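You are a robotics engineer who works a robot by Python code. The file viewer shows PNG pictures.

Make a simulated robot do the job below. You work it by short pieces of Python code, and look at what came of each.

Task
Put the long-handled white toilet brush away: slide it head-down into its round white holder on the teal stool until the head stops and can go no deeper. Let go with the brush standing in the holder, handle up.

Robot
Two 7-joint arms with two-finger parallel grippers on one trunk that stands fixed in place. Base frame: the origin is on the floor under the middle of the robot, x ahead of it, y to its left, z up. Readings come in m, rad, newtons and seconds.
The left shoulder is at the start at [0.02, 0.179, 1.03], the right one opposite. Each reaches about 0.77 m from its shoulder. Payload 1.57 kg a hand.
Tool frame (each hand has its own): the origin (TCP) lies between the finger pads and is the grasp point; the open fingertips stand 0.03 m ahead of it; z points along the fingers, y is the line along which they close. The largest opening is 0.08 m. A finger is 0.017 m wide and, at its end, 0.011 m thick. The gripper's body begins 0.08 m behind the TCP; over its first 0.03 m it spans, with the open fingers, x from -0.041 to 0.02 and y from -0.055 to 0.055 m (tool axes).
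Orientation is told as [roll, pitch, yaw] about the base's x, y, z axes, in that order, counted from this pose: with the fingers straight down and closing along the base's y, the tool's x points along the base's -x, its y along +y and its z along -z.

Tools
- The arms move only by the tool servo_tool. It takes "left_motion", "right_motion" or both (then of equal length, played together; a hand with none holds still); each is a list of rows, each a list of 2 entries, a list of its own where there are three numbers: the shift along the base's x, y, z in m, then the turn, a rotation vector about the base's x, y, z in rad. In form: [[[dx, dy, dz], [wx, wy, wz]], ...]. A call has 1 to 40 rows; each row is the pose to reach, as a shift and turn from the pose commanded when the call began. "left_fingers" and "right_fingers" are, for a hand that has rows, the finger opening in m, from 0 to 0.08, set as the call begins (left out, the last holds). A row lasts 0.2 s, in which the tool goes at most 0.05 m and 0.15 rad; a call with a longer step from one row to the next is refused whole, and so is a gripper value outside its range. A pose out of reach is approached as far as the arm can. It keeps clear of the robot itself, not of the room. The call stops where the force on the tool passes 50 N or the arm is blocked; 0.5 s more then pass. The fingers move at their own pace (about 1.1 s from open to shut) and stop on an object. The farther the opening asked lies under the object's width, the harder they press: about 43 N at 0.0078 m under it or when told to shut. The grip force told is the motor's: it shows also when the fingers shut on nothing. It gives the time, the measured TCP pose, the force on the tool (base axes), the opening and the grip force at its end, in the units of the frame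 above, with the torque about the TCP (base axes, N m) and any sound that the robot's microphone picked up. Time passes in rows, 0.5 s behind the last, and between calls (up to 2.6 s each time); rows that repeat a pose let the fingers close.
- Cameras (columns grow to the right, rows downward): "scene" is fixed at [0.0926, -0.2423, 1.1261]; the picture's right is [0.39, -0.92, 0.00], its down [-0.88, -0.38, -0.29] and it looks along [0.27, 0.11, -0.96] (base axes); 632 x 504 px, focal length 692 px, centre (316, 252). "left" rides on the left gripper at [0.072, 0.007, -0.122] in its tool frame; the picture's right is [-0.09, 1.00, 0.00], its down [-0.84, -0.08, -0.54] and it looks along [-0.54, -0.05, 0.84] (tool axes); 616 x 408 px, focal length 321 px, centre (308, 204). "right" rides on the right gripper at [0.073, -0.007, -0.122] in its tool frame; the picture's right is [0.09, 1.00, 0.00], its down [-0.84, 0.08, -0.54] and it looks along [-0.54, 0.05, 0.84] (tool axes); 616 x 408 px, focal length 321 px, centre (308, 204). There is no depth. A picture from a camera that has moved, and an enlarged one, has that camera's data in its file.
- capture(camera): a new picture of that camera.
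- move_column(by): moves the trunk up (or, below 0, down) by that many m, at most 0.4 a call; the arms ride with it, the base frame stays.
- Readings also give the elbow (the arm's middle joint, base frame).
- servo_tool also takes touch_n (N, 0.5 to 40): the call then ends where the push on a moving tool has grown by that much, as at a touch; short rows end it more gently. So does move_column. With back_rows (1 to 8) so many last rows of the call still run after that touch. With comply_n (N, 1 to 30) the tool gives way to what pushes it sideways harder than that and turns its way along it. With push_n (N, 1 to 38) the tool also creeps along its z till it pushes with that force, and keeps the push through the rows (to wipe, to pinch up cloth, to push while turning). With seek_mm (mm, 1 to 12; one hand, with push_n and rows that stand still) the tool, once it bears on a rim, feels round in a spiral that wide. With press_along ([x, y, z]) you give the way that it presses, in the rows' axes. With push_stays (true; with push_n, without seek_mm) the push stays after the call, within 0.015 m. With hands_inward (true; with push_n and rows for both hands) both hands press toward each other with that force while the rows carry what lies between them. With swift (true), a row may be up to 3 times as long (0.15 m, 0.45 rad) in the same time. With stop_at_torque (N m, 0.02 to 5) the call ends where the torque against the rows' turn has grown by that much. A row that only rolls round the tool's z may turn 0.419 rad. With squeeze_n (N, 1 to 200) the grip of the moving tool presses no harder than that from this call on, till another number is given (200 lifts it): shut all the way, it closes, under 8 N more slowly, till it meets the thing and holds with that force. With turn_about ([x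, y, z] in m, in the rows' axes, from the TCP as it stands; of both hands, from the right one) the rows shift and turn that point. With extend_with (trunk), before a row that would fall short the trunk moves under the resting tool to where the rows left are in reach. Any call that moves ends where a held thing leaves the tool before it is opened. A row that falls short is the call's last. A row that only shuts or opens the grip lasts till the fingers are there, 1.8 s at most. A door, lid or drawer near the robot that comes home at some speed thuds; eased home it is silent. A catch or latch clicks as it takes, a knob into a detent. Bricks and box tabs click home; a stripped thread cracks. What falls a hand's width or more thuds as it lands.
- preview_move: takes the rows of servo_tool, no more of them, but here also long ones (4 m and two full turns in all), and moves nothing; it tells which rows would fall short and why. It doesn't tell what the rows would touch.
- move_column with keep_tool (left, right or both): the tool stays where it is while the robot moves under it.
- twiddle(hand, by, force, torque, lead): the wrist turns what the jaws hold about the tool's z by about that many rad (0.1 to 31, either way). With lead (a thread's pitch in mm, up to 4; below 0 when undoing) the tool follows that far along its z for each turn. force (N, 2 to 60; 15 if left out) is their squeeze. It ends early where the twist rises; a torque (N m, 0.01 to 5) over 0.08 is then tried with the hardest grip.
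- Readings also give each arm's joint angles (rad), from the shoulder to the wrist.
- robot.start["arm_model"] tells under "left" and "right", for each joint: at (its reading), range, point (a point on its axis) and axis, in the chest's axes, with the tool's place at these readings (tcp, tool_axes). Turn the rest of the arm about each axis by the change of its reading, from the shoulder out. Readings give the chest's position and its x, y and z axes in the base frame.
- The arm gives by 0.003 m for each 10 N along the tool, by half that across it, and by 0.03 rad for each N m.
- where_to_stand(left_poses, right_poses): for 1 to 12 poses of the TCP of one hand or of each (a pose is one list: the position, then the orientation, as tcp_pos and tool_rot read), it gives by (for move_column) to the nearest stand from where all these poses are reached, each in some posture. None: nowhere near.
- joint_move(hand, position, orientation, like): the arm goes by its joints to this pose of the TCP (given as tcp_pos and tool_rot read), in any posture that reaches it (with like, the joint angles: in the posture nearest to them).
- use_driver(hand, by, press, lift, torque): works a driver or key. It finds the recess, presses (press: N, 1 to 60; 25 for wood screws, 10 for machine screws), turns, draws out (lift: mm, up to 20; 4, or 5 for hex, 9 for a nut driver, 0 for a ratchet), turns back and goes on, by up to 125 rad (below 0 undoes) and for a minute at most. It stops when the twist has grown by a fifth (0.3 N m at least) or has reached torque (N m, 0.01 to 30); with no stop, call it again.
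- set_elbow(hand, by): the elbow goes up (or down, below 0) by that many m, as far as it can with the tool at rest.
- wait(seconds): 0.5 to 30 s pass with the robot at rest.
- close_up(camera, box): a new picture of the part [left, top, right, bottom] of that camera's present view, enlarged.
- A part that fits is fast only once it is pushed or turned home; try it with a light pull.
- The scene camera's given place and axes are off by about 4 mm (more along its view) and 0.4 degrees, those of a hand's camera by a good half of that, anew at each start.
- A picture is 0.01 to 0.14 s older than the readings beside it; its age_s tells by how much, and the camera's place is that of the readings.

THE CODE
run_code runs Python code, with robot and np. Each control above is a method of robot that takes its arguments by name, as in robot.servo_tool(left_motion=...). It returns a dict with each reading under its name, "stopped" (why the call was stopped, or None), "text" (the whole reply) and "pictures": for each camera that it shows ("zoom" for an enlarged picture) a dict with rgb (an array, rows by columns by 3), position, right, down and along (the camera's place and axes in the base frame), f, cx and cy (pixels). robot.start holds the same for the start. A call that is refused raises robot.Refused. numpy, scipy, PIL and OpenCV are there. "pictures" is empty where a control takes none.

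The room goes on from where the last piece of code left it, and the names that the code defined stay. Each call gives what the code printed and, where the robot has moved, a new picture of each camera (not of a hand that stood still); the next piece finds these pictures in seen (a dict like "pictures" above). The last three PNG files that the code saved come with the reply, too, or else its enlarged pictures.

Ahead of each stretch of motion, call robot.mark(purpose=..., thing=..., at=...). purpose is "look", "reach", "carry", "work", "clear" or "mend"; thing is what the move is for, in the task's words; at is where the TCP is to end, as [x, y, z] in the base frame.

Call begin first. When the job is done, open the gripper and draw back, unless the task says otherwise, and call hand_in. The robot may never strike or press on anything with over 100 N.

Request:
begin()

```text
The code runs in /workdir/runs/start0.
t: 0.0
left_tcp_pos: [0.3393, -0.0, 0.6185]
left_tool_rot: [0.001, -0.002, 0.001]
left_wrist_force: [-0.1, 0.1, -0.3]
left_torque: [-0.01, -0.02, 0.01]
left_grip_width: 0.0795
left_gripper_force: 0.0
left_joint angles: [0.248, -0.113, -0.517, 1.669, 0.028, -1.939, 0.538]
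left_elbow: [0.1142, 0.1329, 0.7588]
right_tcp_pos: [0.2367, -0.3231, 0.5679]
right_tool_rot: [0.0, -0.001, 0.002]
right_wrist_force: [-1.3, -0.5, 0.7]
right_torque: [-0.01, 0.0, 0.04]
right_grip_width: 0.0797
right_gripper_force: 0.1
right_joint angles: [-0.255, 1.054, -0.33, 1.948, 0.845, -1.269, 0.511]
right_elbow: [0.0082, -0.4299, 0.8745]
trunk travel left (down, up): [-0.083, 0.487]
chest position: [0.0009, -0.0006, 1.0302]
chest axes: [[1.0, 0.0, 0.0], [0.0, 1.0, 0.0], [0.0, 0.0, 1.0]]
at 0 s; pictures: scene, right, left
```

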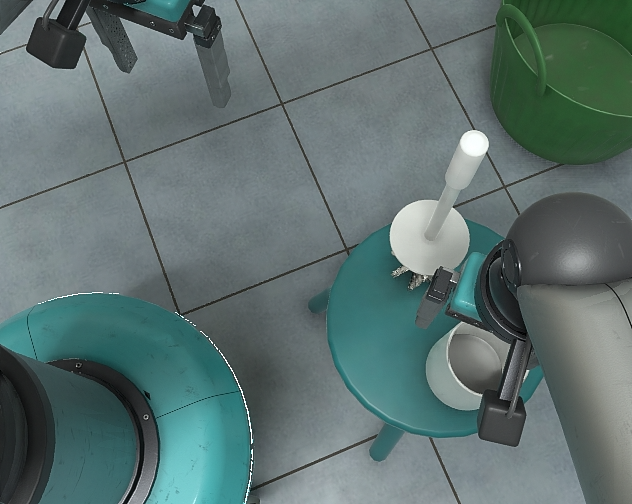

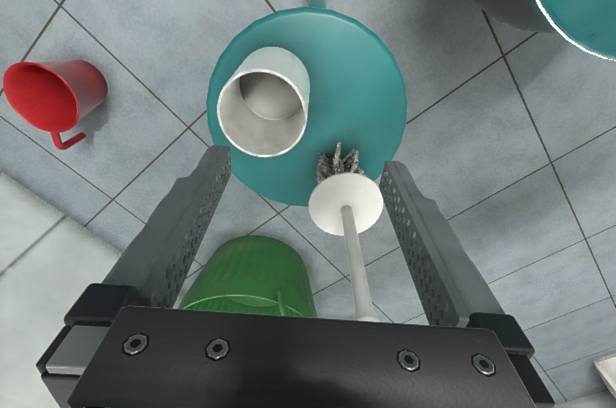

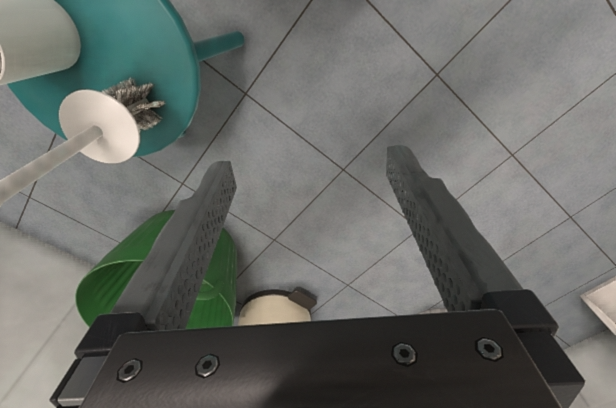

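```python
from PIL import Image
import json
S=robot.start
print(S.keys())
P=S['pictures']
for k,v in P.items():
    print(k,{a:(b if a!='rgb' else b.shape) for a,b in v.items()})
print(S['arm_model'])
z1=robot.close_up(camera='scene',box=[350,110,560,320])
z2=robot.close_up(camera='right',box=[190,0,430,330])
z3=robot.close_up(camera='left',box=[0,0,250,220])
```

```text
dict_keys(['stopped', 'text', 't', 'left_tcp_pos', 'left_tool_rot', 'left_wrist_force', 'left_torque', 'left_grip_width', 'left_gripper_force', 'left_joint angles', 'left_elbow', 'right_tcp_pos', 'right_tool_rot', 'right_wrist_force', 'right_torque', 'right_grip_width', 'right_gripper_force', 'right_joint angles', 'right_elbow', 'trunk travel left (down, up)', 'chest position', 'chest axes', 'pictures', 'arm_model'])
scene {'position': array([ 0.0926, -0.2423,  1.1261]), 'right': array([ 0.3925, -0.9197,  0.    ]), 'down': array([-0.8807, -0.3759, -0.2882]), 'along': array([ 0.2651,  0.1131, -0.9576]), 'f': 692.4, 'cx': 316.0, 'cy': 252.0, 'age_s': 0.083, 'rgb': (504, 632, 3)}
right {'position': array([ 0.1637, -0.3311,  0.6905]), 'right': array([-9.380e-02,  9.956e-01, -5.000e-04]), 'down': array([0.8369, 0.0792, 0.5416]), 'along': array([ 0.5391,  0.0505, -0.8407]), 'f': 320.7, 'cx': 308.0, 'cy': 204.0, 'age_s': 0.083, 'rgb': (408, 616, 3)}
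left {'position': array([0.2662, 0.0079, 0.7388]), 'right': array([ 0.0922,  0.9958, -0.001 ]), 'down': array([ 0.8361, -0.0769,  0.5432]), 'along': array([ 0.5408, -0.0509, -0.8396]), 'f': 320.7, 'cx': 308.0, 'cy': 204.0, 'age_s': 0.089, 'rgb': (408, 616, 3)}
{'left': {'at': [0.24853, -0.1138, -0.51609, 1.66836, 0.0274, -1.93993, 0.53669], 'range': [[-1.15192, 2.96706], [-0.40143, 2.56563], [-2.56563, 2.56563], [0.03491, 2.51327], [-2.86234, 2.86234], [-2.00713, 2.00713], [-3.00197, 3.00197]], 'point': [[0.02, 0.1132, 0.0], [0.02, 0.1792, 0.0], [0.0413, 0.1693, -0.0841], [0.1146, 0.1323, -0.2728], [0.1927, 0.0867, -0.2682], [0.3392, -0.0005, -0.2022], [0.3392, -0.0005, -0.2572]], 'axis': [[0.0, -1.0, 0.0], [0.9693, 0.0, 0.2459], [-0.2443, 0.1136, 0.963], [-0.5026, -0.8641, -0.0256], [-0.8015, 0.4769, -0.3608], [-0.5113, -0.8594, 0.0], [0.0, 0.0, 1.0]], 'slides': [False, False, False, False, False, False, False], 'tcp': [0.3392, -0.0005, -0.4122], 'tool_axes': [[-1.0, 0.0, 0.0], [0.0, 1.0, 0.0], [0.0, 0.0, -1.0]]}, 'right': {'at': [-0.25412, 1.05331, -0.32917, 1.94831, 0.84544, -1.26938, 0.51208], 'range': [[-1.15192, 2.96706], [-0.40143, 2.56563], [-2.56563, 2.56563], [0.03491, 2.51327], [-2.86234, 2.86234], [-2.00713, 2.00713], [-3.00197, 3.00197]], 'point': [[0.02, -0.1132, 0.0], [0.02, -0.1792, 0.0], [0.0091, -0.2551, -0.0418], [0.0077, -0.4278, -0.1539], [0.0848, -0.4086, -0.1974], [0.2368, -0.3229, -0.2517], [0.2368, -0.323, -0.3067]], 'axis': [[0.0, -1.0, 0.0], [-0.9679, 0.0, 0.2514], [-0.1244, -0.8691, -0.4788], [0.5196, -0.4681, 0.7148], [0.8316, 0.469, -0.2974], [0.4913, -0.871, 0.0005], [-0.0002, -0.0007, -1.0]], 'slides': [False, False, False, False, False, False, False], 'tcp': [0.2368, -0.3231, -0.4617], 'tool_axes': [[-1.0, -0.0016, 0.0002], [-0.0016, 1.0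, -0.0007], [-0.0002, -0.0007, -1.0]]}}
at 0 s; pictures: 002_zoom.png, 003_zoom.png, 004_zoom.png
```

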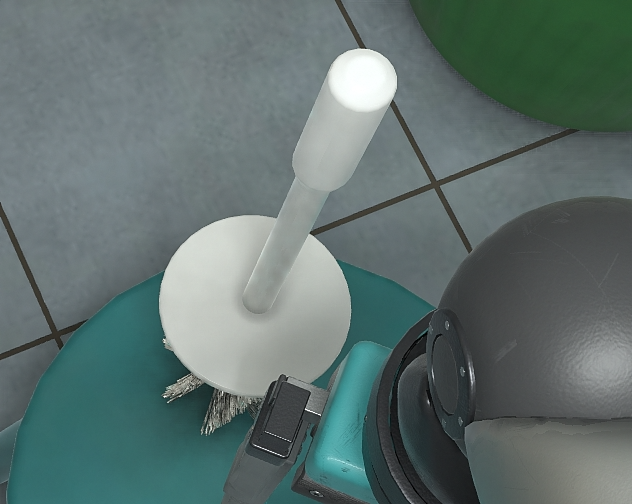

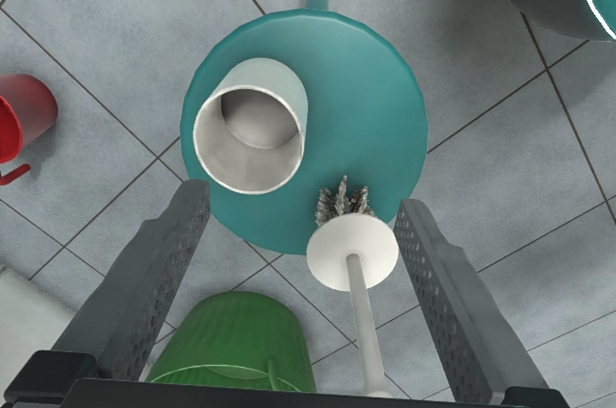

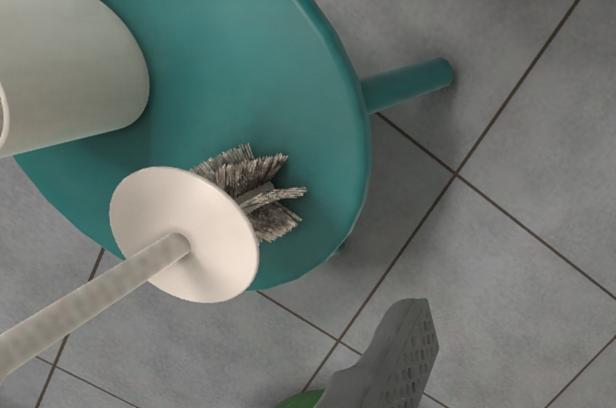

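```python
def ray(c,u,v):
    d=c['along']+c['right']*(u-c['cx'])/c['f']+c['down']*(v-c['cy'])/c['f']
    return np.array(c['position']),d/np.linalg.norm(d)
def tri(*rs):
    A=np.zeros((3,3));b=np.zeros(3)
    for p,d in rs:
        M=np.eye(3)-np.outer(d,d);A+=M;b+=M@p
    x=np.linalg.solve(A,b)
    return x,[round(float(np.linalg.norm(np.cross(x-p,d))),4) for p,d in rs]
def proj(c,x):
    q=np.array(x)-c['position']
    z=q@c['along']
    return np.stack([c['cx']+c['f']*(q@c['right'])/z,c['cy']+c['f']*(q@c['down'])/z],-1)
def onz(r,z):
    p,d=r;return p+d*(z-p[2])/d[2]
Z1,Z2,Z3=[z['pictures']['zoom'] for z in (z1,z2,z3)]
for z in (Z1,Z2,Z3): print({a:(b if a!='rgb' else b.shape) for a,b in z.items()})
print('disc centre',tri(ray(Z1,256,303),ray(Z2,352,256),ray(Z3,181,241)))
a=robot.close_up(camera='scene',box=[400,300,550,420])['pictures']['zoom']
b=robot.close_up(camera='right',box=[200,35,330,165])['pictures']['zoom']
c=robot.close_up(camera='right',box=[280,130,420,330])['pictures']['zoom']
Z4,Z5,Z6=a,b,c
```

```text
{'position': array([ 0.0926, -0.2423,  1.1261]), 'right': array([ 0.3925, -0.9197,  0.    ]), 'down': array([-0.8807, -0.3759, -0.2882]), 'along': array([ 0.2651,  0.1131, -0.9576]), 'f': 1661.7, 'cx': -17.6, 'cy': 340.8, 'age_s': 0.083, 'rgb': (504, 632, 3)}
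{'position': array([ 0.1637, -0.3311,  0.6905]), 'right': array([-9.380e-02,  9.956e-01, -5.000e-04]), 'down': array([0.8369, 0.0792, 0.5416]), 'along': array([ 0.5391,  0.0505, -0.8407]), 'f': 396.5, 'cx': 305.5, 'cy': 252.2, 'age_s': 0.083, 'rgb': (408, 616, 3)}
{'position': array([0.2662, 0.0079, 0.7388]), 'right': array([ 0.0922,  0.9958, -0.001 ]), 'down': array([ 0.8361, -0.0769,  0.5432]), 'along': array([ 0.5408, -0.0509, -0.8396]), 'f': 594.7, 'cx': 571.2, 'cy': 378.3, 'age_s': 0.089, 'rgb': (408, 616, 3)}
disc centre (array([ 0.37834401, -0.26499088,  0.35544724]), [0.0026, 0.0012, 0.002])
at 0 s; pictures: 005_zoom.png, 006_zoom.png, 007_zoom.png
```

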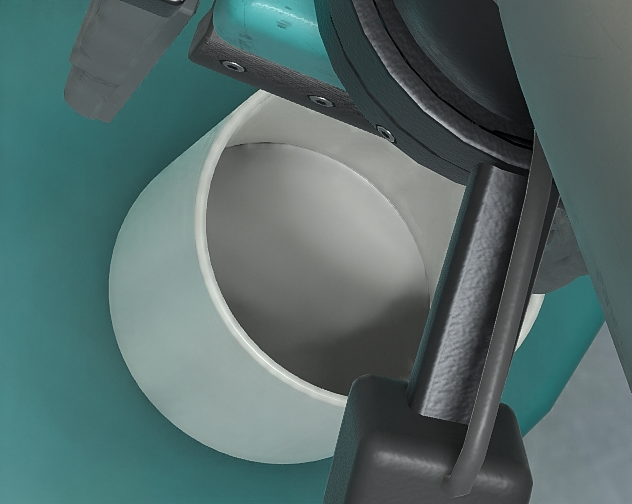

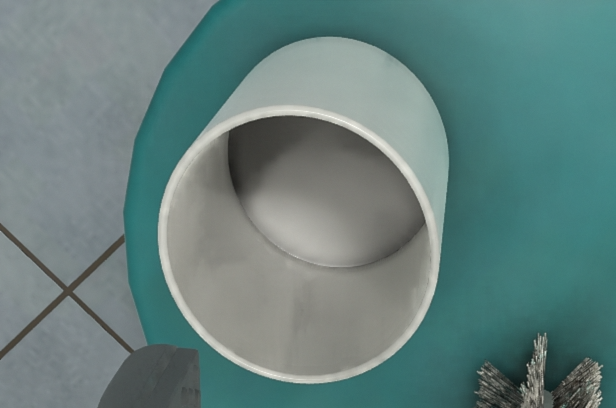

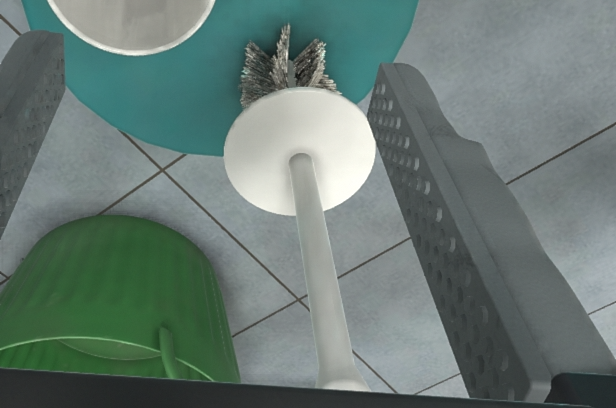

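```python
from scipy.optimize import least_squares
import cv2
def fitcirc(obs,x0):
    def f(x):
        r=[]
        for c,pts in obs:
            for u,v in pts:
                q=onz(ray(c,u,v),x[2]); r.append(np.hypot(q[0]-x[0],q[1]-x[1])-x[3])
        return r
    s=least_squares(f,x0);return s.x.round(4),np.round(s.fun*1000,1)
rim5=[(159,235),(300,105),(440,245),(305,383),(200,136),(195,328),(400,342),(398,155)]
rim4=[(196,220),(205,165),(230,117),(210,297),(250,357),(300,392),(340,402),(543,298)]
print('rim',fitcirc([(Z5,rim5),(Z4,rim4)],[0.27,-0.37,0.36,0.05]))
base5=[(330,37),(290,44),(380,50),(420,86),(443,130)]
base4=[(109,285),(115,240),(135,203),(120,350),(160,415),(215,452),(280,464)]
base3=[(149,85),(140,45),(120,18),(143,113)]
print('base',fitcirc([(Z5,base5),(Z4,base4),(Z3,base3)],[0.27,-0.37,0.25,0.05]))
disc1=[(160,300),(255,215),(351,305),(230,392),(190,240),(185,365),(325,245)]
disc6=[(224,153),(300,87),(376,148),(285,215),(345,200)]
disc3=[(110,212),(160,167),(259,255),(212,302),(225,195)]
print('disc',fitcirc([(Z1,disc1),(Z6,disc6),(Z3,disc3)],[0.37,-0.27,0.35,0.05]))
st2=[(181,130),(428,125),(310,10),(290,254),(220,38),(398,55)]
sts=[(327,320),(345,385),(400,428),(450,437),(345,265),(475,222)]
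st3=[(371,140),(355,70),(250,291),(340,250),(60,220)]
print('stool',fitcirc([(Z2,st2),(P['scene'],sts),(Z3,st3)],[0.3,-0.3,0.25,0.15]))
print('grip low',tri(ray(Z1,321,164),ray(Z6,340,388),ray(P['left'],2,188)))
```

```text
rim (array([ 0.2631, -0.3675,  0.3846,  0.0433]), array([-2. , -0.7,  1.3,  0.2, -1.3, -1.5, -0.3, -0.1, -0.9, -0.5,  0.4,
       -0.3,  0.5,  0.8,  0.1,  4.2]))
base (array([ 0.2723, -0.3743,  0.2202,  0.0508]), array([-1.5, -2.9,  0.5,  1.6,  3.5, -1.6, -1.5, -2.4, -0.7,  0.9,  1.6,
        1.5, -0.1,  0.5, -0.9,  1.5]))
disc (array([ 0.3786, -0.2644,  0.352 ,  0.0467]), array([-1.2, -2.7,  1.2,  2.3, -4. ,  1.5, -0.3, -1.4, -0.4,  1.4,  1.3,
        1.7, -1.2, -1.4,  2.1,  1.7, -0.7]))
stool (array([ 0.3243, -0.3212,  0.214 ,  0.1518]), array([-5.8,  1.9, -2.1, -1.7, -1.1, -1.2, -3. ,  1.8,  1.3,  1.9, -7.6,
       -3.9,  3.5,  4.4,  0.4,  3. ,  8. ]))
grip low (array([ 0.38138128, -0.26197666,  0.51260586]), [0.0033, 0.0062, 0.0081])
at 0 s; pictures: none, as the robot has not moved
```

```python
Z7=robot.close_up(camera='left',box=[0,0,130,100])['pictures']['zoom']
Z8=robot.close_up(camera='left',box=[40,65,190,175])['pictures']['zoom']
Z9=robot.close_up(camera='scene',box=[410,120,520,220])['pictures']['zoom']
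```

```text
at 0 s; pictures: 008_zoom.png, 009_zoom.png, 010_zoom.png
```

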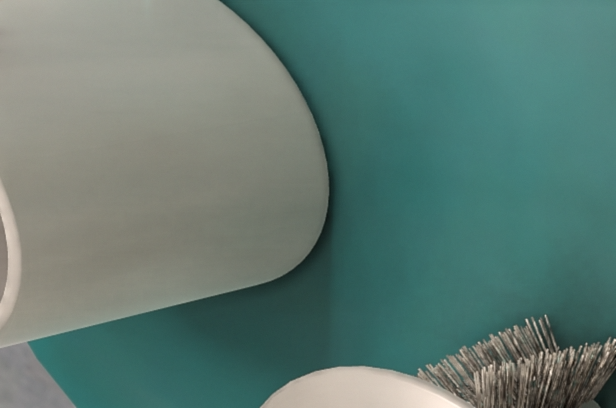

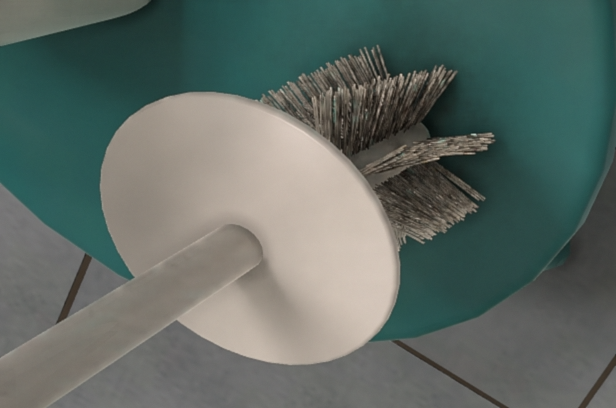

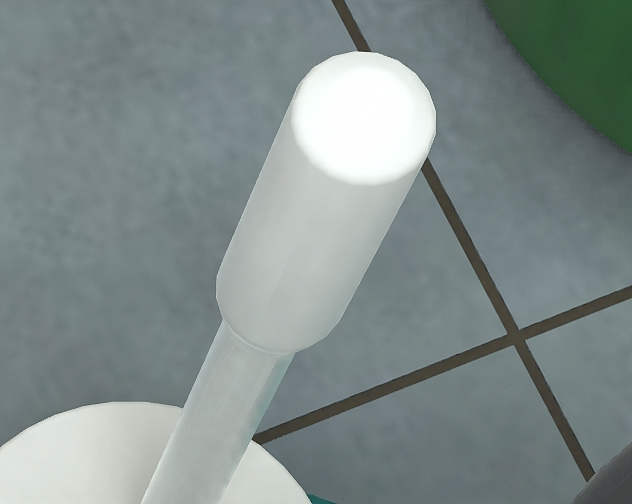

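```python
for n,c,pts in [('s',P['scene'],[(282,104),(124,162),(433,48),(505,186),(348,250),(179,313)]),('l',P['left'],[(344,170),(438,75),(245,92),(273,240),(512,154),(182,182),(27,196)]),('r',P['right'],[(189,128),(504,56),(551,162),(278,212),(584,239)])]:
    for p in pts: print(n,p,onz(ray(c,*p),0).round(4))
rim7=[(21,262),(17,222),(3,185),(15,305),(3,327)]
base7=[(222,2),(280,60),(318,125),(329,190),(320,240),(295,270)]
print('rim',fitcirc([(Z5,rim5),(Z4,rim4[:-1]),(Z7,rim7)],[0.27,-0.37,0.36,0.05]))
print('base',fitcirc([(Z5,base5),(Z4,base4),(Z7,base7)],[0.27,-0.37,0.25,0.05]))
for z in (0.58,0.6,0.61,0.62,0.63,0.65): print(z,onz(ray(Z9,364,118),z).round(4))
for z in (0.5,0.51,0.52,0.53): print(z,onz(ray(Z9,279,290),z).round(4))
```

```text
s (282, 104) [0.6382 0.0576 0.    ]
s (124, 162) [0.4239 0.268  0.    ]
s (433, 48) [ 0.8551 -0.154   0.    ]
s (505, 186) [ 0.6449 -0.3659  0.    ]
s (348, 250) [ 0.429  -0.1579  0.    ]
s (179, 313) [0.2184 0.0578 0.    ]
l (344, 170) [0.647  0.0647 0.    ]
l (438, 75) [0.435  0.2757 0.    ]
l (245, 92) [ 0.4318 -0.1498  0.    ]
l (273, 240) [ 0.8589 -0.1517  0.    ]
l (512, 154) [0.6409 0.4828 0.    ]
l (182, 182) [ 0.6432 -0.3603  0.    ]
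l (27, 196) [ 0.6469 -0.7909  0.    ]
r (189, 128) [ 0.4314 -0.5718  0.    ]
r (504, 56) [0.2242 0.0629 0.    ]
r (551, 162) [0.4351 0.2704 0.    ]
r (278, 212) [ 0.6385 -0.365   0.    ]
r (584, 239) [0.6491 0.4777 0.    ]
rim (array([ 0.272 , -0.3713,  0.3563,  0.0463]), array([-1.7, -0.1,  2.7,  1.6, -1. , -0.8,  1.1,  0.9, -2.4, -2.8, -2.6,
       -0.6,  1. ,  1.8,  1.2,  0.1,  0.1, -0.6,  0.8,  1.2]))
base (array([ 0.273 , -0.3748,  0.2212,  0.0516]), array([-1.4, -3.1,  0.7,  1.8,  3.5, -1.5, -1.7, -2.8, -0.4,  1.2,  1.7,
        1.3, -0.9, -0.4,  0.5,  0.1,  0.8,  0.7]))
0.58 [ 0.3877 -0.2654  0.58  ]
0.6 [ 0.3769 -0.2645  0.6   ]
0.61 [ 0.3715 -0.2641  0.61  ]
0.62 [ 0.3661 -0.2637  0.62  ]
0.63 [ 0.3607 -0.2632  0.63  ]
0.65 [ 0.3499 -0.2624  0.65  ]
0.5 [ 0.39   -0.2657  0.5   ]
0.51 [ 0.3852 -0.2653  0.51  ]
0.52 [ 0.3805 -0.265   0.52  ]
0.53 [ 0.3757 -0.2646  0.53  ]
at 0 s; pictures: none, as the robot has not moved
```

```python
from scipy.spatial.transform import Rotation as Rot
from scipy.ndimage import map_coordinates, gaussian_filter
def gray(c): return c['rgb'].astype(float).mean(2)
def cross_ref(c,X):
    # refine crossing of floor lines (directions +-45 deg)
    g=gaussian_filter(gray(c),0.6); L=[]
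    for d in ([1,1,0],[1,-1,0]):
        d=np.array(d)/2**.5; p0=proj(c,X); t=proj(c,X+0.01*d)-p0; t/=np.linalg.norm(t); n=np.array([-t[1],t[0]])
        ss=[];oo=[]
        for s in list(range(-16,-4))+list(range(5,17)):
            o=np.arange(-4,4.01,0.1); q=p0+s*t+o[:,None]*n
            v=map_coordinates(g,[q[:,1],q[:,0]],order=3,mode='nearest')
            ss.append(s);oo.append(o[v.argmin()])
        r=least_squares(lambda a:a[0]+a[1]*np.array(ss)-oo,[0,0],loss='cauchy',f_scale=0.3).x
        L.append((p0+r[0]*n,t+r[1]*n))
    s=np.linalg.solve(np.array([L[0][1],-L[1][1]]).T,L[1][0]-L[0][0])
    return L[0][0]+s[0]*L[0][1]
fl={'scene':[(282,104),(124,162),(433,48),(505,186)],'left':[(344,170),(438,75),(245,92),(273,240),(512,154)],'right':[(189,128),(504,56),(551,162),(584,239)]}
FL=[]
for k,pts in fl.items():
    for p in pts:
        X=onz(ray(P[k],*p),0); q=cross_ref(P[k],X)
        i=round(((X[0]-0.643)+(X[1]-0.06))/0.424); j=round(((X[0]-0.643)-(X[1]-0.06))/0.424)
        FL.append((k,q,i,j)); print(k,p,q.round(1),i,j)
def edge_ref(c,pts,cen,w=4):
    g=gaussian_filter(c['rgb'].astype(float),(1,1,0)); out=[]
    for p in pts:
        p=np.array(p,float); n=p-cen; n/=np.linalg.norm(n)
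        o=np.arange(-w,w+.01,0.25); q=p+o[:,None]*n
        v=np.stack([map_coordinates(g[...,i],[q[:,1],q[:,0]],order=1,mode='nearest') for i in range(3)],1)
        dv=np.linalg.norm(np.gradient(v,axis=0),axis=1)
        out.append(q[dv.argmax()])
    return out
disc8=[(101,180),(120,123),(195,92),(260,102),(330,143),(380,200),(400,270),(380,330),(310,364),(240,353),(115,245)]
circ={'rim':[('right',Z5,edge_ref(Z5,rim5,(300,245),2.5)),('scene',Z4,rim4[:-1]),('left',Z7,rim7)],
 'base':[('right',Z5,edge_ref(Z5,base5,(335,150))),('scene',Z4,edge_ref(Z4,base4,(280,290))),('left',Z7,edge_ref(Z7,base7,(150,150)))],
 'disc':[('scene',Z1,edge_ref(Z1,disc1,(255,305),7)),('right',Z6,edge_ref(Z6,disc6,(300,150))),('left',Z8,edge_ref(Z8,disc8,(250,230)))]}
names=['scene','left','right']
def adj(c,e):
    R=Rot.from_rotvec(e[3:]).as_matrix(); d=dict(c)
    d['position']=c['position']+e[:3]
    for k in('right','down','along'): d[k]=R@c[k]
    return d
def res(x,show=False):
    E={k:x[6*i:6*i+6] for i,k in enumerate(names)}
    fx,fy,fa,fs=x[18:22]; hx,hy,z0,z1_,r0,r1=x[22:28]; dx,dy,dz,dr=x[28:32]
    r=[]
    for k in names:
        s=1 if k=='scene' else 0.6
        r+=list(E[k][:3]/(0.003*s))+list(E[k][3:]/(0.005*s))
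    for k,q,i,j in FL:
        X=np.array([fx+fs*(i*np.cos(fa)+j*np.sin(fa)),fy+fs*(i*np.sin(fa)-j*np.cos(fa)),0])
        e=(proj(adj(P[k],E[k]),X)-0.5-q); r+=list(e/0.4)
        if show: print(k,e.round(2))
    for n,(cx,cy,cz,cr) in {'rim':(hx,hy,z1_,r1),'base':(hx,hy,z0,r0),'disc':(dx,dy,dz,dr)}.items():
        for k,c,pts in circ[n]:
            cc=adj(c,E[k]); e=[]
            for u,v in pts:
                q=onz(ray(cc,u+.5,v+.5),cz); e.append(np.hypot(q[0]-cx,q[1]-cy)-cr)
            r+=list(np.array(e)/0.0005)
            if show: print(n,k,(np.array(e)*1000).round(1))
    return np.array(r)
x0=np.r_[np.zeros(18),0.643,0.06,np.pi/4,0.3,0.272,-0.372,0.22,0.356,0.05,0.047,0.378,-0.264,0.352,0.047]
sol=least_squares(res,x0,loss='soft_l1',x_scale=0.01); res(sol.x,True)
print(sol.x[:18].reshape(3,6).round(4)); print(sol.x[18:].round(4))
E={k:sol.x[6*i:6*i+6] for i,k in enumerate(names)}
print(np.sqrt(np.diag(np.linalg.inv(sol.jac.T@sol.jac)))[18:].round(4))
```

```text
scene (282, 104) [281.5 103.5] 0 0
scene (124, 162) [124.2 161.5] 0 -1
scene (433, 48) [431.1  48.4] 0 1
scene (505, 186) [504.3 186.5] -1 1
left (344, 170) [342.9 169.4] 0 0
left (438, 75) [436.5  74.3] 0 -1
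left (245, 92) [245.2  93.3] -1 0
left (273, 240) [273.9 239.7] 0 1
left (512, 154) [511.9 154.6] 1 -1
right (189, 128) [188.1 127.2] -2 1
right (504, 56) [503.   55.4] -1 -1
right (551, 162) [550.8 162.2] 0 -1
right (584, 239) [585.  238.5] 1 -1
scene [0.1  0.02]
scene [ 0.22 -0.18]
scene [-0.06  0.12]
scene [-0.27 -0.02]
left [-0.04  0.01]
left [ 0.04 -0.11]
left [-0.07 -0.09]
left [-0.14 -0.03]
left [0.2  0.16]
right [-0.13  0.21]
right [ 0.01 -0.04]
right [ 0.01 -0.09]
right [0.06 0.06]
rim right [ 0.  -0.3  0.5 -0.1  0.5  0.1 -0.4 -0.2]
rim scene [-0.4 -0.2  0.2  0.2  0.5  0.2 -1.1]
rim left [-0.2  0.2 -0.1  0.   0. ]
base right [-0.1 -0.2  0.   0.1  0.1]
base scene [-0.1 -0.   0.1  0.   0.   0.1 -0. ]
base left [-0.1 -0.   0.1  0.1 -0.1  0. ]
disc scene [-0.2 -0.  -0.5 -0.  -0.2 -0.4 -0. ]
disc right [-0.4  0.2 -0.3  0.3 -0. ]
disc left [ 0.2 -0.2 -0.3  0.7  0.3  0.4  0.1 -0.2 -0.   0.4  0.5]
[[ 0.0024  0.0019 -0.0022  0.0068 -0.0014 -0.0064]
 [-0.0004 -0.0019  0.0007  0.0039  0.0023 -0.0012]
 [-0.0003  0.0008  0.0012 -0.0008 -0.0005  0.0071]]
[ 0.6445  0.0636  0.7868  0.2992  0.2717 -0.3676  0.2294  0.3613  0.0499
  0.0465  0.3775 -0.2611  0.3554  0.0469]
[0.0022 0.0026 0.0032 0.0006 0.0016 0.0018 0.0018 0.0015 0.0004 0.0003
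 0.0016 0.0018 0.0015 0.0002]
at 0 s; pictures: none, as the robot has not moved
```

```python
def A(c,k): return adj(c,E[k])
def R_(c,k,u,v): return ray(A(c,k),u+.5,v+.5)
inner5=[(228,150),(240,205),(270,245),(335,267),(390,255),(425,225)]
inner4=[(225,147),(270,143),(330,160),(385,200),(420,250),(431,295)]
print('inner floor',fitcirc([(A(Z5,'right'),inner5),(A(Z4,'scene'),inner4)],[0.27,-0.37,0.25,0.045]))
for z in (0.23,0.235,0.24,0.25,0.26):
    print(z,[round(float(np.hypot(*(onz(R_(Z5,'right',*p),z)[:2]-[0.2717,-0.3676]))),4) for p in inner5],[round(float(np.hypot(*(onz(R_(Z4,'scene',*p),z)[:2]-[0.2717,-0.3676]))),4) for p in inner4])
B=np.array([0.3775,-0.2611])
for p8 in [(495,138),(456,70),(377,47),(487,198)]:
    for p6 in [(287,23),(250,42),(323,40)]:
        x,e=tri(R_(Z8,'left',*p8),R_(Z6,'right',*p6))
        if e[0]<0.003: print(p8,p6,x.round(4),e,np.hypot(*(x[:2]-B)).round(4))
# shaft axis from silhouettes
def plane(c,k,p,q):
    o,d1=R_(c,k,*p);_,d2=R_(c,k,*q);n=np.cross(d1,d2);return o,n/np.linalg.norm(n)
pl=[plane(Z6,'right',(302.5,175),(335,370)),plane(Z3,'left',(165,252),(5,353)),plane(Z1,'scene',(259,295),(363,80))]
for z in (0.36,0.45,0.52,0.57,0.6):
    M=np.array([n[:2] for o,n in pl]);b=np.array([n@o-n[2]*z for o,n in pl])
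    s=np.linalg.lstsq(M,b,rcond=None)[0];print(z,s.round(4),(M@s-b).round(4))
for z in (0.58,0.59,0.6,0.61): print(z,onz(R_(Z9,'scene',364,118),z).round(4),np.linalg.norm(onz(R_(Z9,'scene',292,118),z)-onz(R_(Z9,'scene',436,118),z)))
for z in (0.51,0.52,0.53): print(z,onz(R_(Z9,'scene',279,290),z).round(4))
p0=np.array(S['right_tcp_pos'])
rows=[[list(np.array(p)-p0),[0,0,0]] for p in [(0.3775,-0.261,0.565),(0.3775,-0.261,0.725),(0.2717,-0.3676,0.725),(0.2717,-0.3676,0.57),(0.2717,-0.3676,0.69)]]
print(robot.preview_move(right_motion=rows)['text'])
```

```text
inner floor (array([ 0.2697, -0.3669,  0.2389,  0.047 ]), array([-0.7,  0.2,  1.2, -0.5, -0.4,  0.2,  0.6,  0.2, -0.7, -0.7,  0.3,
        0.3]))
0.23 [0.0469, 0.048, 0.0492, 0.0476, 0.0478, 0.0484] [0.0473, 0.0471, 0.0464, 0.0467, 0.048, 0.0483]
0.235 [0.0461, 0.0465, 0.0475, 0.046, 0.0466, 0.0477] [0.0467, 0.0461, 0.0451, 0.0453, 0.0466, 0.047]
0.24 [0.0452, 0.0451, 0.0458, 0.0443, 0.0454, 0.047] [0.0461, 0.0452, 0.0438, 0.0438, 0.0452, 0.0457]
0.25 [0.0436, 0.0423, 0.0423, 0.041, 0.043, 0.0457] [0.0451, 0.0435, 0.0413, 0.0409, 0.0423, 0.0431]
0.26 [0.0421, 0.0396, 0.0389, 0.0377, 0.0408, 0.0445] [0.0441, 0.0418, 0.0389, 0.0379, 0.0394, 0.0406]
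(495, 138) (250, 42) [ 0.408  -0.2795  0.1174] [0.0001, 0.0001] 0.0356
(456, 70) (287, 23) [ 0.3616 -0.2571  0.1815] [0.0008, 0.0008] 0.0164
(456, 70) (323, 40) [ 0.3536 -0.2346  0.2293] [0.0005, 0.0005] 0.0357
(377, 47) (287, 23) [ 0.3424 -0.2637  0.2292] [0.0, 0.0] 0.0352
(377, 47) (323, 40) [ 0.3366 -0.2427  0.2691] [0.0002, 0.0002] 0.0449
0.36 [ 0.3779 -0.2611] [-0.0001 -0.      0.0001]
0.45 [ 0.3779 -0.2614] [-0.0004 -0.0001  0.0004]
0.52 [ 0.378  -0.2616] [-0.0006 -0.0002  0.0006]
0.57 [ 0.378  -0.2618] [-0.0007 -0.0003  0.0008]
0.6 [ 0.3781 -0.2619] [-0.0008 -0.0003  0.0009]
0.58 [ 0.3897 -0.2617  0.58  ] 0.024575597140397053
0.59 [ 0.3843 -0.2613  0.59  ] 0.024123765126714984
0.6 [ 0.3789 -0.2609  0.6   ] 0.023671933113032933
0.61 [ 0.3734 -0.2605  0.61  ] 0.02322010109935089
0.51 [ 0.3874 -0.2612  0.51  ]
0.52 [ 0.3827 -0.2609  0.52  ]
0.53 [ 0.3779 -0.2606  0.53  ]
every row is in reach
at 0 s; pictures: scene
```

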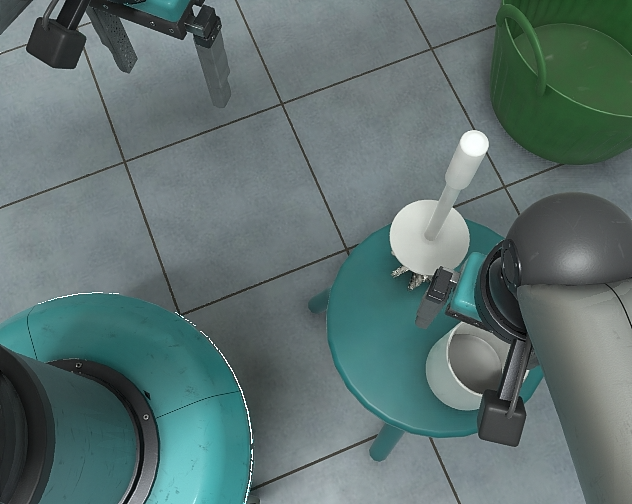

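```python
def ease(n):
    t=np.arange(1,n+1)/n
    return t*t*(3-2*t)
def show(r):
    for k in ('stopped','t','right_tcp_pos','right_tool_rot','right_wrist_force','right_torque','right_grip_width','right_gripper_force','right_joint angles','right_elbow','chest position'): print(k,r.get(k))
G=np.array([0.378,-0.2615,0.568])
robot.mark(purpose='reach',thing='toilet brush',at=G.tolist())
c1=np.array([0.29,-0.2615,0.568])
rows=[[((1-s)**2*p0+2*s*(1-s)*c1+s*s*G-p0).tolist(),[0,0,0]] for s in ease(8)]
r=robot.servo_tool(right_motion=rows,right_fingers=0.08)
show(r)
```

```text
stopped None
t 2.0
right_tcp_pos [0.3774, -0.2618, 0.5679]
right_tool_rot [-0.001, 0.001, 0.002]
right_wrist_force [-0.7, 0.1, -0.1]
right_torque [0.0, -0.03, 0.01]
right_grip_width 0.0797
right_gripper_force 0.0
right_joint angles [0.349, 0.658, -0.553, 1.515, 0.735, -1.52, 0.389]
right_elbow [0.1257, -0.3487, 0.8145]
chest position [0.001, -0.0005, 1.0302]
at 2 s; pictures: scene, right
```

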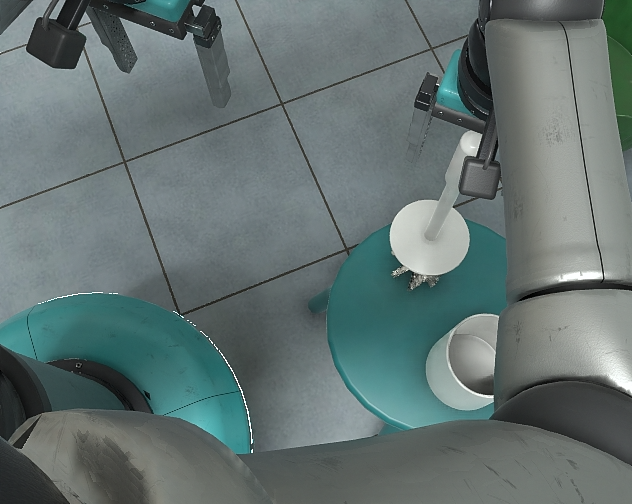

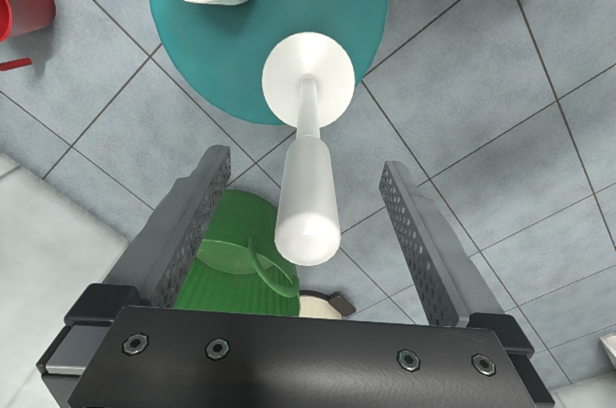

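```python
cR=seen['right']
print(tri(R_(cR,'right',307.5,238),R_(Z9,'scene',364,118)))
print(onz(R_(cR,'right',308.5,80),0.357))
dd=edge_ref(cR,[(262,80),(308,32),(355,82),(275,45),(342,47),(276,114),(340,117)],(308,82),3)
print([np.hypot(*(onz(R_(cR,'right',*p),0.3554)[:2]-B)).round(4) for p in dd])
for z in (0.357,0.53,0.568,0.6): print(z,proj(A(cR,'right'),[0.3774,-0.2618,z]))
print('fingertips',proj(A(cR,'right'),[0.3774,-0.2618-0.04,0.538]),proj(A(cR,'right'),[0.3774,-0.2618+0.04,0.538]))
Z10=robot.close_up(camera='right',box=[180,110,440,280])['pictures']['zoom']
```

```text
(array([ 0.37948197, -0.26098267,  0.59885662]), [0.0, 0.0])
[ 0.37397321 -0.26089246  0.357     ]
[np.float64(0.0462), np.float64(0.0457), np.float64(0.0468), np.float64(0.0463), np.float64(0.0459), np.float64(0.0471), np.float64(0.0469)]
0.357 [307.72850628  83.98493593]
0.53 [307.05503333 155.54212774]
0.568 [306.72258452 190.86515442]
0.6 [306.29975201 235.79154249]
fingertips [229.87487408 154.60961013] [382.16256909 168.92353769]
at 2 s; pictures: 015_zoom.png
```

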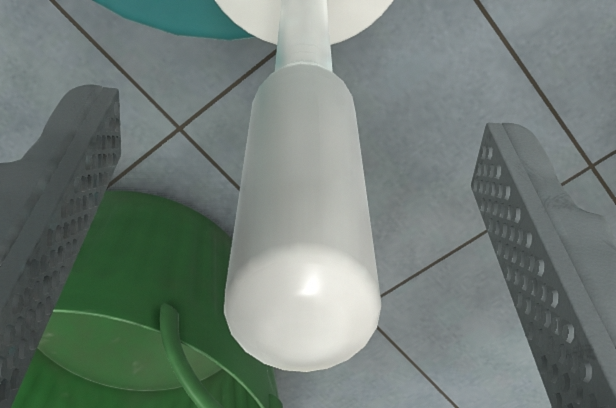

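```python
robot.mark(purpose='reach',thing='toilet brush',at=G.tolist())
r=robot.servo_tool(right_motion=[[[0,0,0],[0,0,0]]],right_fingers=0.0)
show(r)
```

```text
stopped None
t 3.1
right_tcp_pos [0.3774, -0.2618, 0.5679]
right_tool_rot [-0.001, 0.001, 0.002]
right_wrist_force [-1.1, -0.7, 0.2]
right_torque [0.01, 0.0, -0.01]
right_grip_width 0.0232
right_gripper_force 42.9
right_joint angles [0.349, 0.658, -0.553, 1.515, 0.733, -1.52, 0.389]
right_elbow [0.1257, -0.3487, 0.8145]
chest position [0.0009, -0.0006, 1.0302]
at 3 s; pictures: scene, right
```

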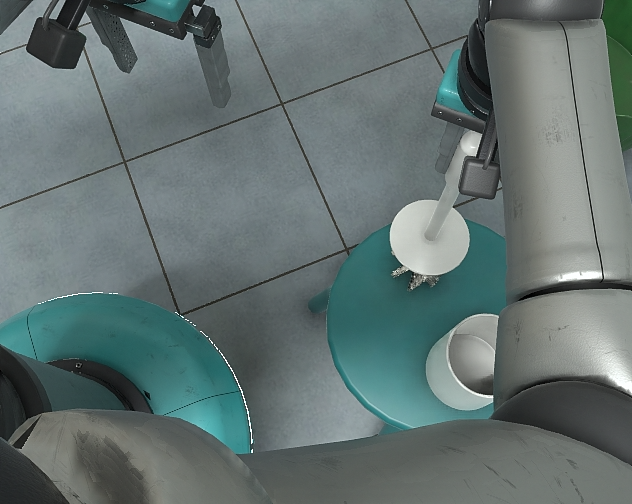

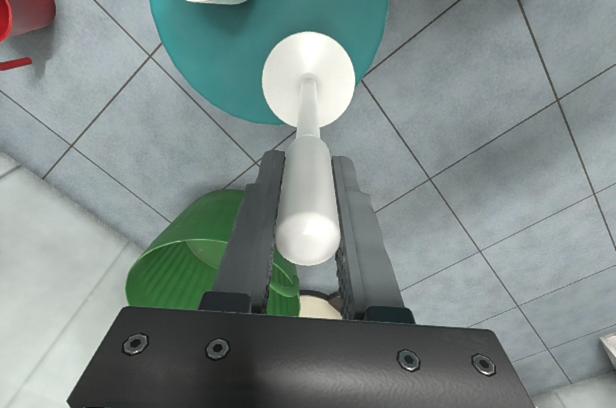

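```python
def bez(Pts,n):
    Pts=np.array(Pts,float);t=np.linspace(0,1,400)[:,None]
    c=(1-t)**3*Pts[0]+3*(1-t)**2*t*Pts[1]+3*(1-t)*t*t*Pts[2]+t**3*Pts[3]
    s=np.r_[0,np.cumsum(np.linalg.norm(np.diff(c,axis=0),axis=1))]
    return np.stack([np.interp(ease(n)*s[-1],s,c[:,i]) for i in range(3)],1)
D=np.array([-0.106,-0.1065,0.155])
path=bez([[0,0,0],[0,0,0.17],[-0.014,-0.014,0.175],D],14)
rows=[[p.tolist(),[0,0,0]] for p in path]
print(path.round(3))
pv=robot.preview_move(right_motion=rows)['text'];print(pv)
if 'every row is in reach' in pv:
    robot.mark(purpose='carry',thing='toilet brush',at=(G+D).tolist())
    r=robot.servo_tool(right_motion=rows)
    show(r)
    L1=robot.close_up(camera='left',box=[0,0,200,133])['pictures']['zoom']
```

```text
[[-0.    -0.     0.004]
 [-0.    -0.     0.016]
 [-0.    -0.     0.033]
 [-0.001 -0.001  0.056]
 [-0.002 -0.002  0.082]
 [-0.005 -0.005  0.111]
 [-0.013 -0.013  0.139]
 [-0.028 -0.029  0.158]
 [-0.048 -0.049  0.163]
 [-0.067 -0.067  0.162]
 [-0.083 -0.083  0.16 ]
 [-0.095 -0.096  0.157]
 [-0.103 -0.104  0.156]
 [-0.106 -0.106  0.155]]
every row is in reach
stopped None
t 6.3
right_tcp_pos [0.2726, -0.3676, 0.7231]
right_tool_rot [0.0, 0.001, 0.002]
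right_wrist_force [0.1, 1.3, -1.8]
right_torque [0.02, 0.01, -0.02]
right_grip_width 0.0231
right_gripper_force 42.7
right_joint angles [-0.033, 1.642, -0.379, 2.093, 1.422, -1.182, 0.538]
right_elbow [0.0513, -0.4692, 1.0387]
chest position [0.0009, -0.0007, 1.0307]
at 6 s; pictures: scene, right, 020_zoom.png
```

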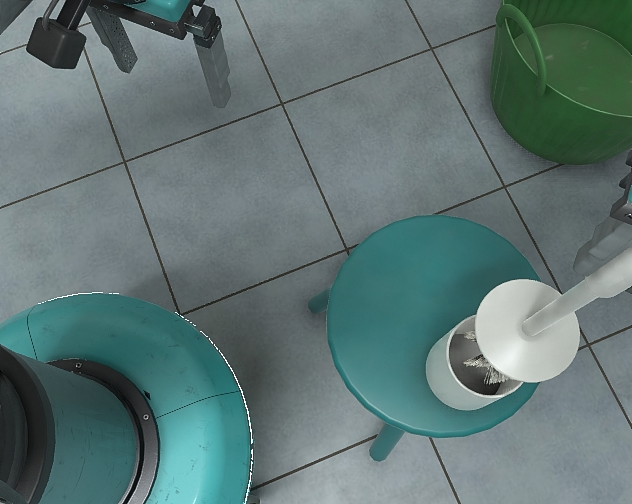

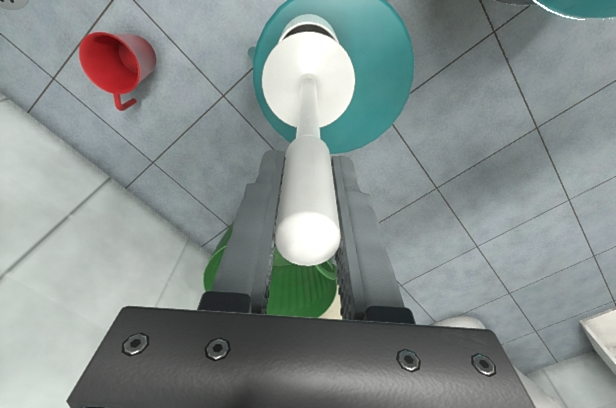

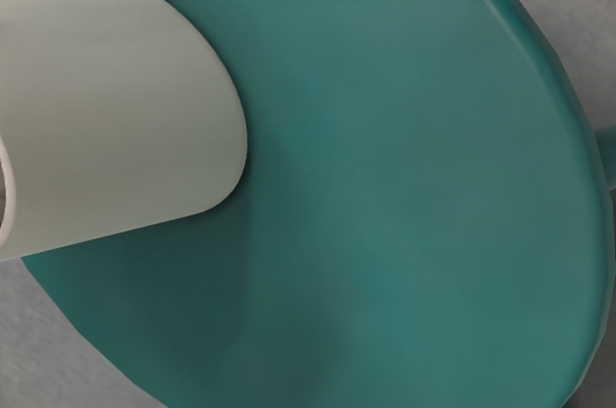

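```python
Za=robot.close_up(camera='scene',box=[415,270,600,420])['pictures']['zoom']
Zb=robot.close_up(camera='right',box=[208,0,408,133])['pictures']['zoom']
H=np.array([0.2717,-0.3676])
def overlay(c,k,cs,name):
    im=c['rgb'].copy();cc=A(c,k)
    for (x,y,z,rr,col) in cs:
        for a in np.linspace(0,2*np.pi,60):
            u,v=proj(cc,[x+rr*np.cos(a),y+rr*np.sin(a),z])-0.5
            cv2.circle(im,(int(round(u)),int(round(v))),1,col,-1)
    Image.fromarray(im).save(name)
cs=[(*H,0.3613,0.0465,(255,0,0)),(*H,0.3554+0.155,0.0469,(0,0,255)),(*H,0.2294+0.155,0.0355,(255,255,0)),(*H,0.2294,0.05,(255,0,255))]
overlay(Za,'scene',cs,'o1.png');overlay(Zb,'right',cs,'o2.png')
```

```text
at 6 s; pictures: o1.png, o2.png
```

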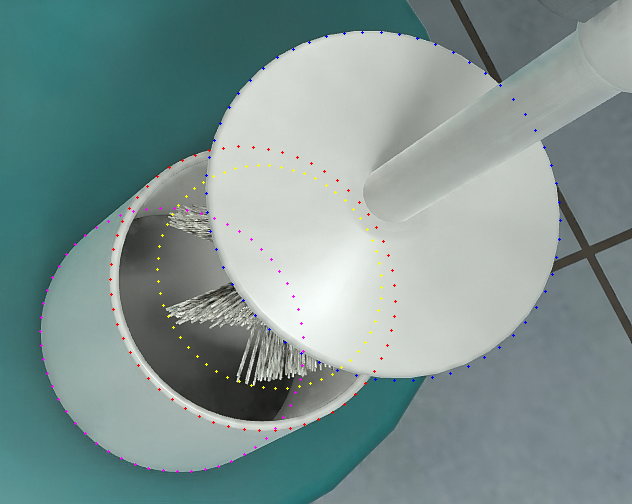

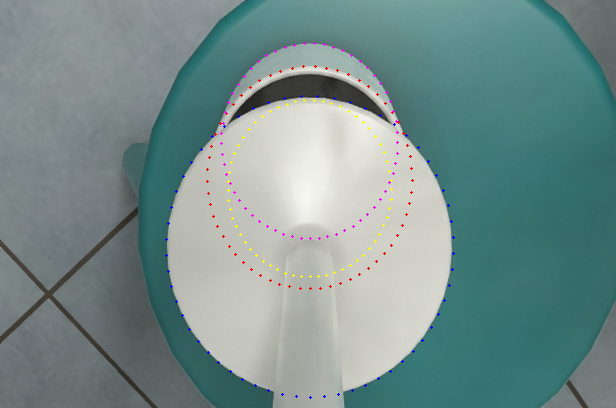

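```python
robot.mark(purpose='carry',thing='toilet brush into its holder',at=[0.272,-0.368,0.575])
r=robot.servo_tool(right_motion=[[[0,0,-0.125*s],[0,0,0]] for s in ease(11)])
show(r)
if r['stopped'] is None and np.linalg.norm(np.array(r['right_wrist_force'])-[0,0,-1.5])<4:
    r=robot.servo_tool(right_motion=[[[0,0,-0.003*i],[0,0,0]] for i in range(1,13)],touch_n=4)
    print(r['text'])
```

```text
stopped None
t 8.9
right_tcp_pos [0.2715, -0.3677, 0.598]
right_tool_rot [-0.001, 0.001, 0.002]
right_wrist_force [-0.5, -0.1, -2.2]
right_torque [0.0, -0.01, 0.03]
right_grip_width 0.0231
right_gripper_force 43.0
right_joint angles [-0.03, 1.236, -0.497, 1.834, 1.075, -1.189, 0.442]
right_elbow [0.0429, -0.4491, 0.9198]
chest position [0.0009, -0.0007, 1.0307]
t: 10.9
left_tcp_pos: [0.3393, 0.0001, 0.6184]
left_tool_rot: [0.001, -0.002, 0.001]
left_wrist_force: [-0.4, -0.9, -0.7]
left_torque: [0.01, 0.02, 0.0]
left_grip_width: 0.0795
left_gripper_force: 0.1
left_joint angles: [0.248, -0.113, -0.517, 1.667, 0.028, -1.937, 0.536]
left_elbow: [0.1129, 0.1316, 0.7601]
right_tcp_pos: [0.2717, -0.3682, 0.582]
right_tool_rot: [-0.002, 0.003, 0.0]
right_wrist_force: [-0.1, -0.6, 0.3]
right_torque: [-0.01, 0.06, 0.02]
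right_grip_width: 0.0231
right_gripper_force: 43.2
right_joint angles: [-0.023, 1.192, -0.518, 1.787, 1.042, -1.176, 0.422]
right_elbow: [0.0447, -0.4435, 0.9054]
right joints allow a turn about the tool's z of: [4.014, -3.491]
trunk travel left (down, up): [-0.084, 0.486]
chest position: [0.0009, -0.0006, 1.0307]
chest axes: [[1.0, 0.0, 0.0], [0.0, 1.0, 0.0], [0.0, 0.0, 1.0]]
stopped in row 8 (right hand): the force on the tool changed by as much as was asked; the commanded pose now lies on the row's line, as far along as the tool got
at 11 s; pictures: scene, right
```

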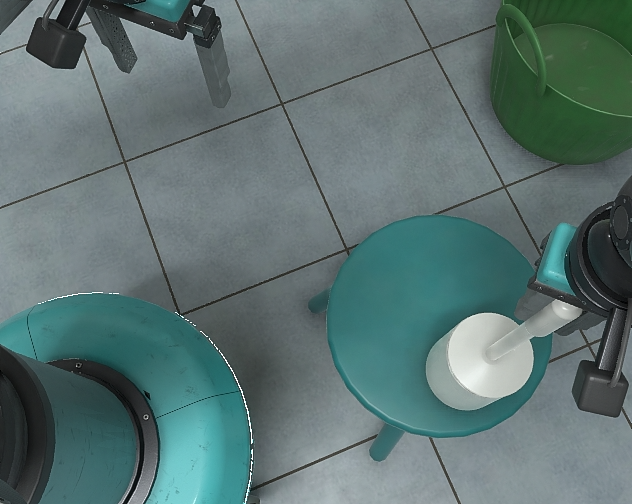

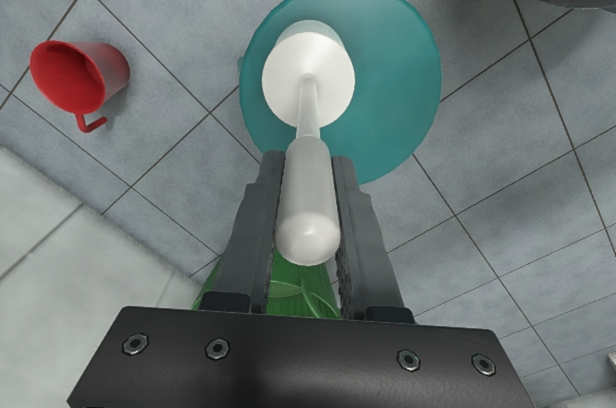

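```python
Zc=robot.close_up(camera='left',box=[0,20,103,88])['pictures']['zoom']
Zd=robot.close_up(camera='scene',box=[415,300,560,416])['pictures']['zoom']
Ze=robot.close_up(camera='right',box=[248,5,368,85])['pictures']['zoom']
```

```text
at 11 s; pictures: 027_zoom.png, 028_zoom.png, 029_zoom.png
```

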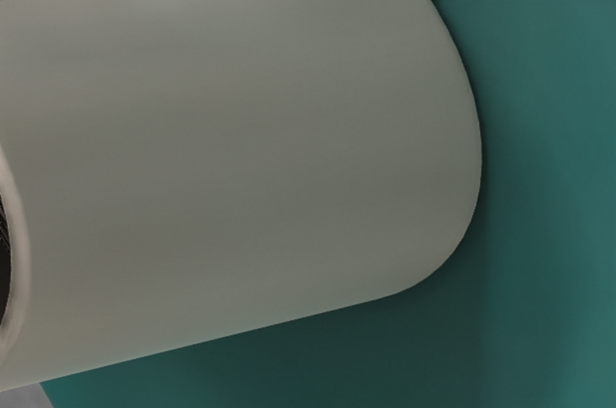

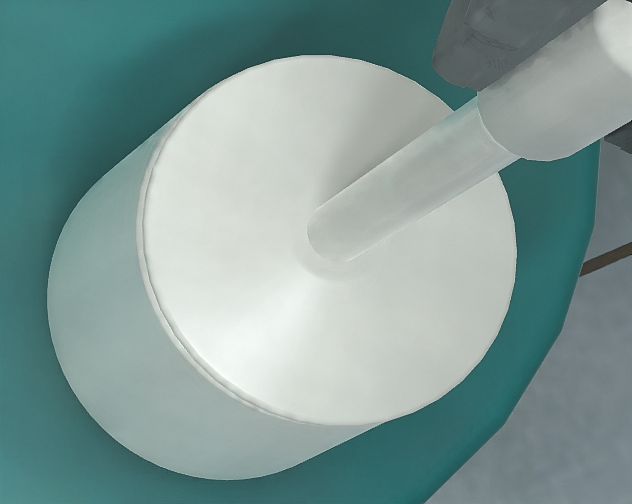

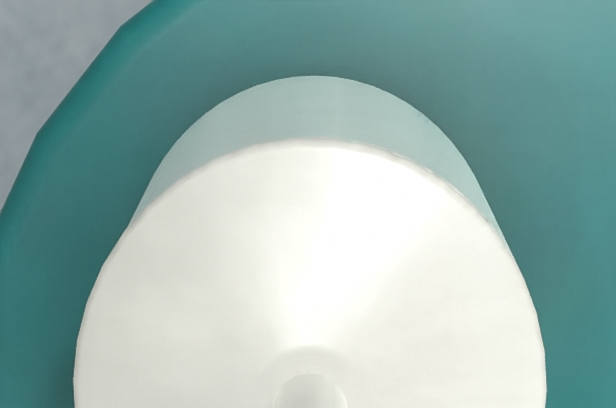

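```python
robot.mark(purpose='work',thing='toilet brush, pressed home in its holder',at=[0.272,-0.368,0.578])
r=robot.servo_tool(right_motion=[[[0,0,-0.0012*i],[0,0,0]] for i in range(1,12)],touch_n=10)
show(r);print(r['text'].splitlines()[-3:])
```

```text
stopped stopped in row 6 (right hand): the force on the tool changed by as much as was asked; the commanded pose now lies on the row's line, as far along as the tool got
t 12.7
right_tcp_pos [0.2719, -0.3681, 0.582]
right_tool_rot [-0.002, 0.002, 0.0]
right_wrist_force [-0.3, 1.0, 0.4]
right_torque [-0.05, 0.01, -0.01]
right_grip_width 0.0231
right_gripper_force 43.3
right_joint angles [-0.023, 1.192, -0.517, 1.787, 1.042, -1.175, 0.422]
right_elbow [0.0447, -0.4435, 0.9054]
chest position [0.0009, -0.0006, 1.0307]
['chest position: [0.0009, -0.0006, 1.0307]', 'chest axes: [[1.0, 0.0, 0.0], [0.0, 1.0, 0.0], [0.0, 0.0, 1.0]]', "stopped in row 6 (right hand): the force on the tool changed by as much as was asked; the commanded pose now lies on the row's line, as far along as the tool got"]
at 13 s; pictures: scene
```

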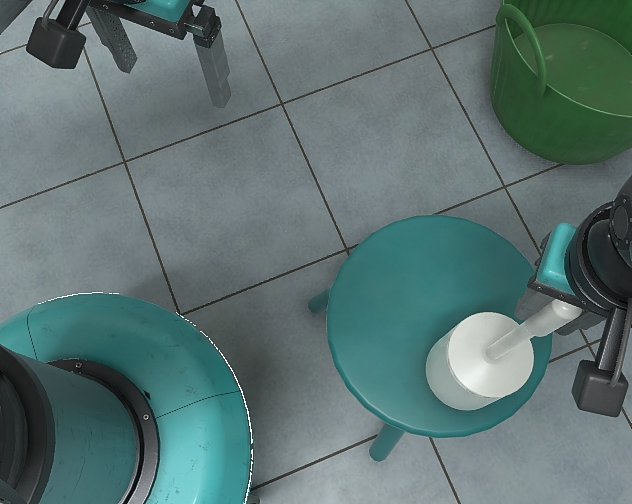

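```python
robot.mark(purpose='clear',thing='toilet brush',at=[0.272,-0.368,0.722])
r=robot.servo_tool(right_motion=[[[0,0,0],[0,0,0]]],right_fingers=0.08)
print(r['stopped'],r['right_grip_width'],r['right_wrist_force'])
if r['right_grip_width']>0.06:
    r=robot.servo_tool(right_motion=[[[0,0,0.14*s],[0,0,0]] for s in ease(7)])
    show(r);print(r['text'].splitlines()[-2:])
Zf=robot.close_up(camera='scene',box=[410,260,610,420])['pictures']['zoom']
Zg=robot.close_up(camera='right',box=[188,0,428,160])['pictures']['zoom']
cs=[(*H,0.3554+0.014,0.0469,(0,0,255)),(*H,0.2294,0.05,(255,0,255)),(*H,0.614,0.012,(255,0,0))]
overlay(Zf,'scene',cs,'o1.png');overlay(Zg,'right',cs,'o2.png')
```

```text
None 0.0797 [-0.8, 0.3, 0.8]
stopped None
t 15.3
right_tcp_pos [0.2721, -0.3677, 0.721]
right_tool_rot [-0.007, 0.002, 0.002]
right_wrist_force [-1.0, -0.5, 1.3]
right_torque [0.02, -0.02, -0.04]
right_grip_width 0.0797
right_gripper_force 0.1
right_joint angles [-0.047, 1.642, -0.374, 2.096, 1.412, -1.175, 0.543]
right_elbow [0.045, -0.4695, 1.0387]
chest position [0.0009, -0.0005, 1.0307]
['chest position: [0.0009, -0.0005, 1.0307]', 'chest axes: [[1.0, 0.0, 0.0], [0.0, 1.0, -0.0001], [0.0, 0.0001, 1.0]]']
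at 15 s; pictures: scene, right, o1.png, o2.png
```

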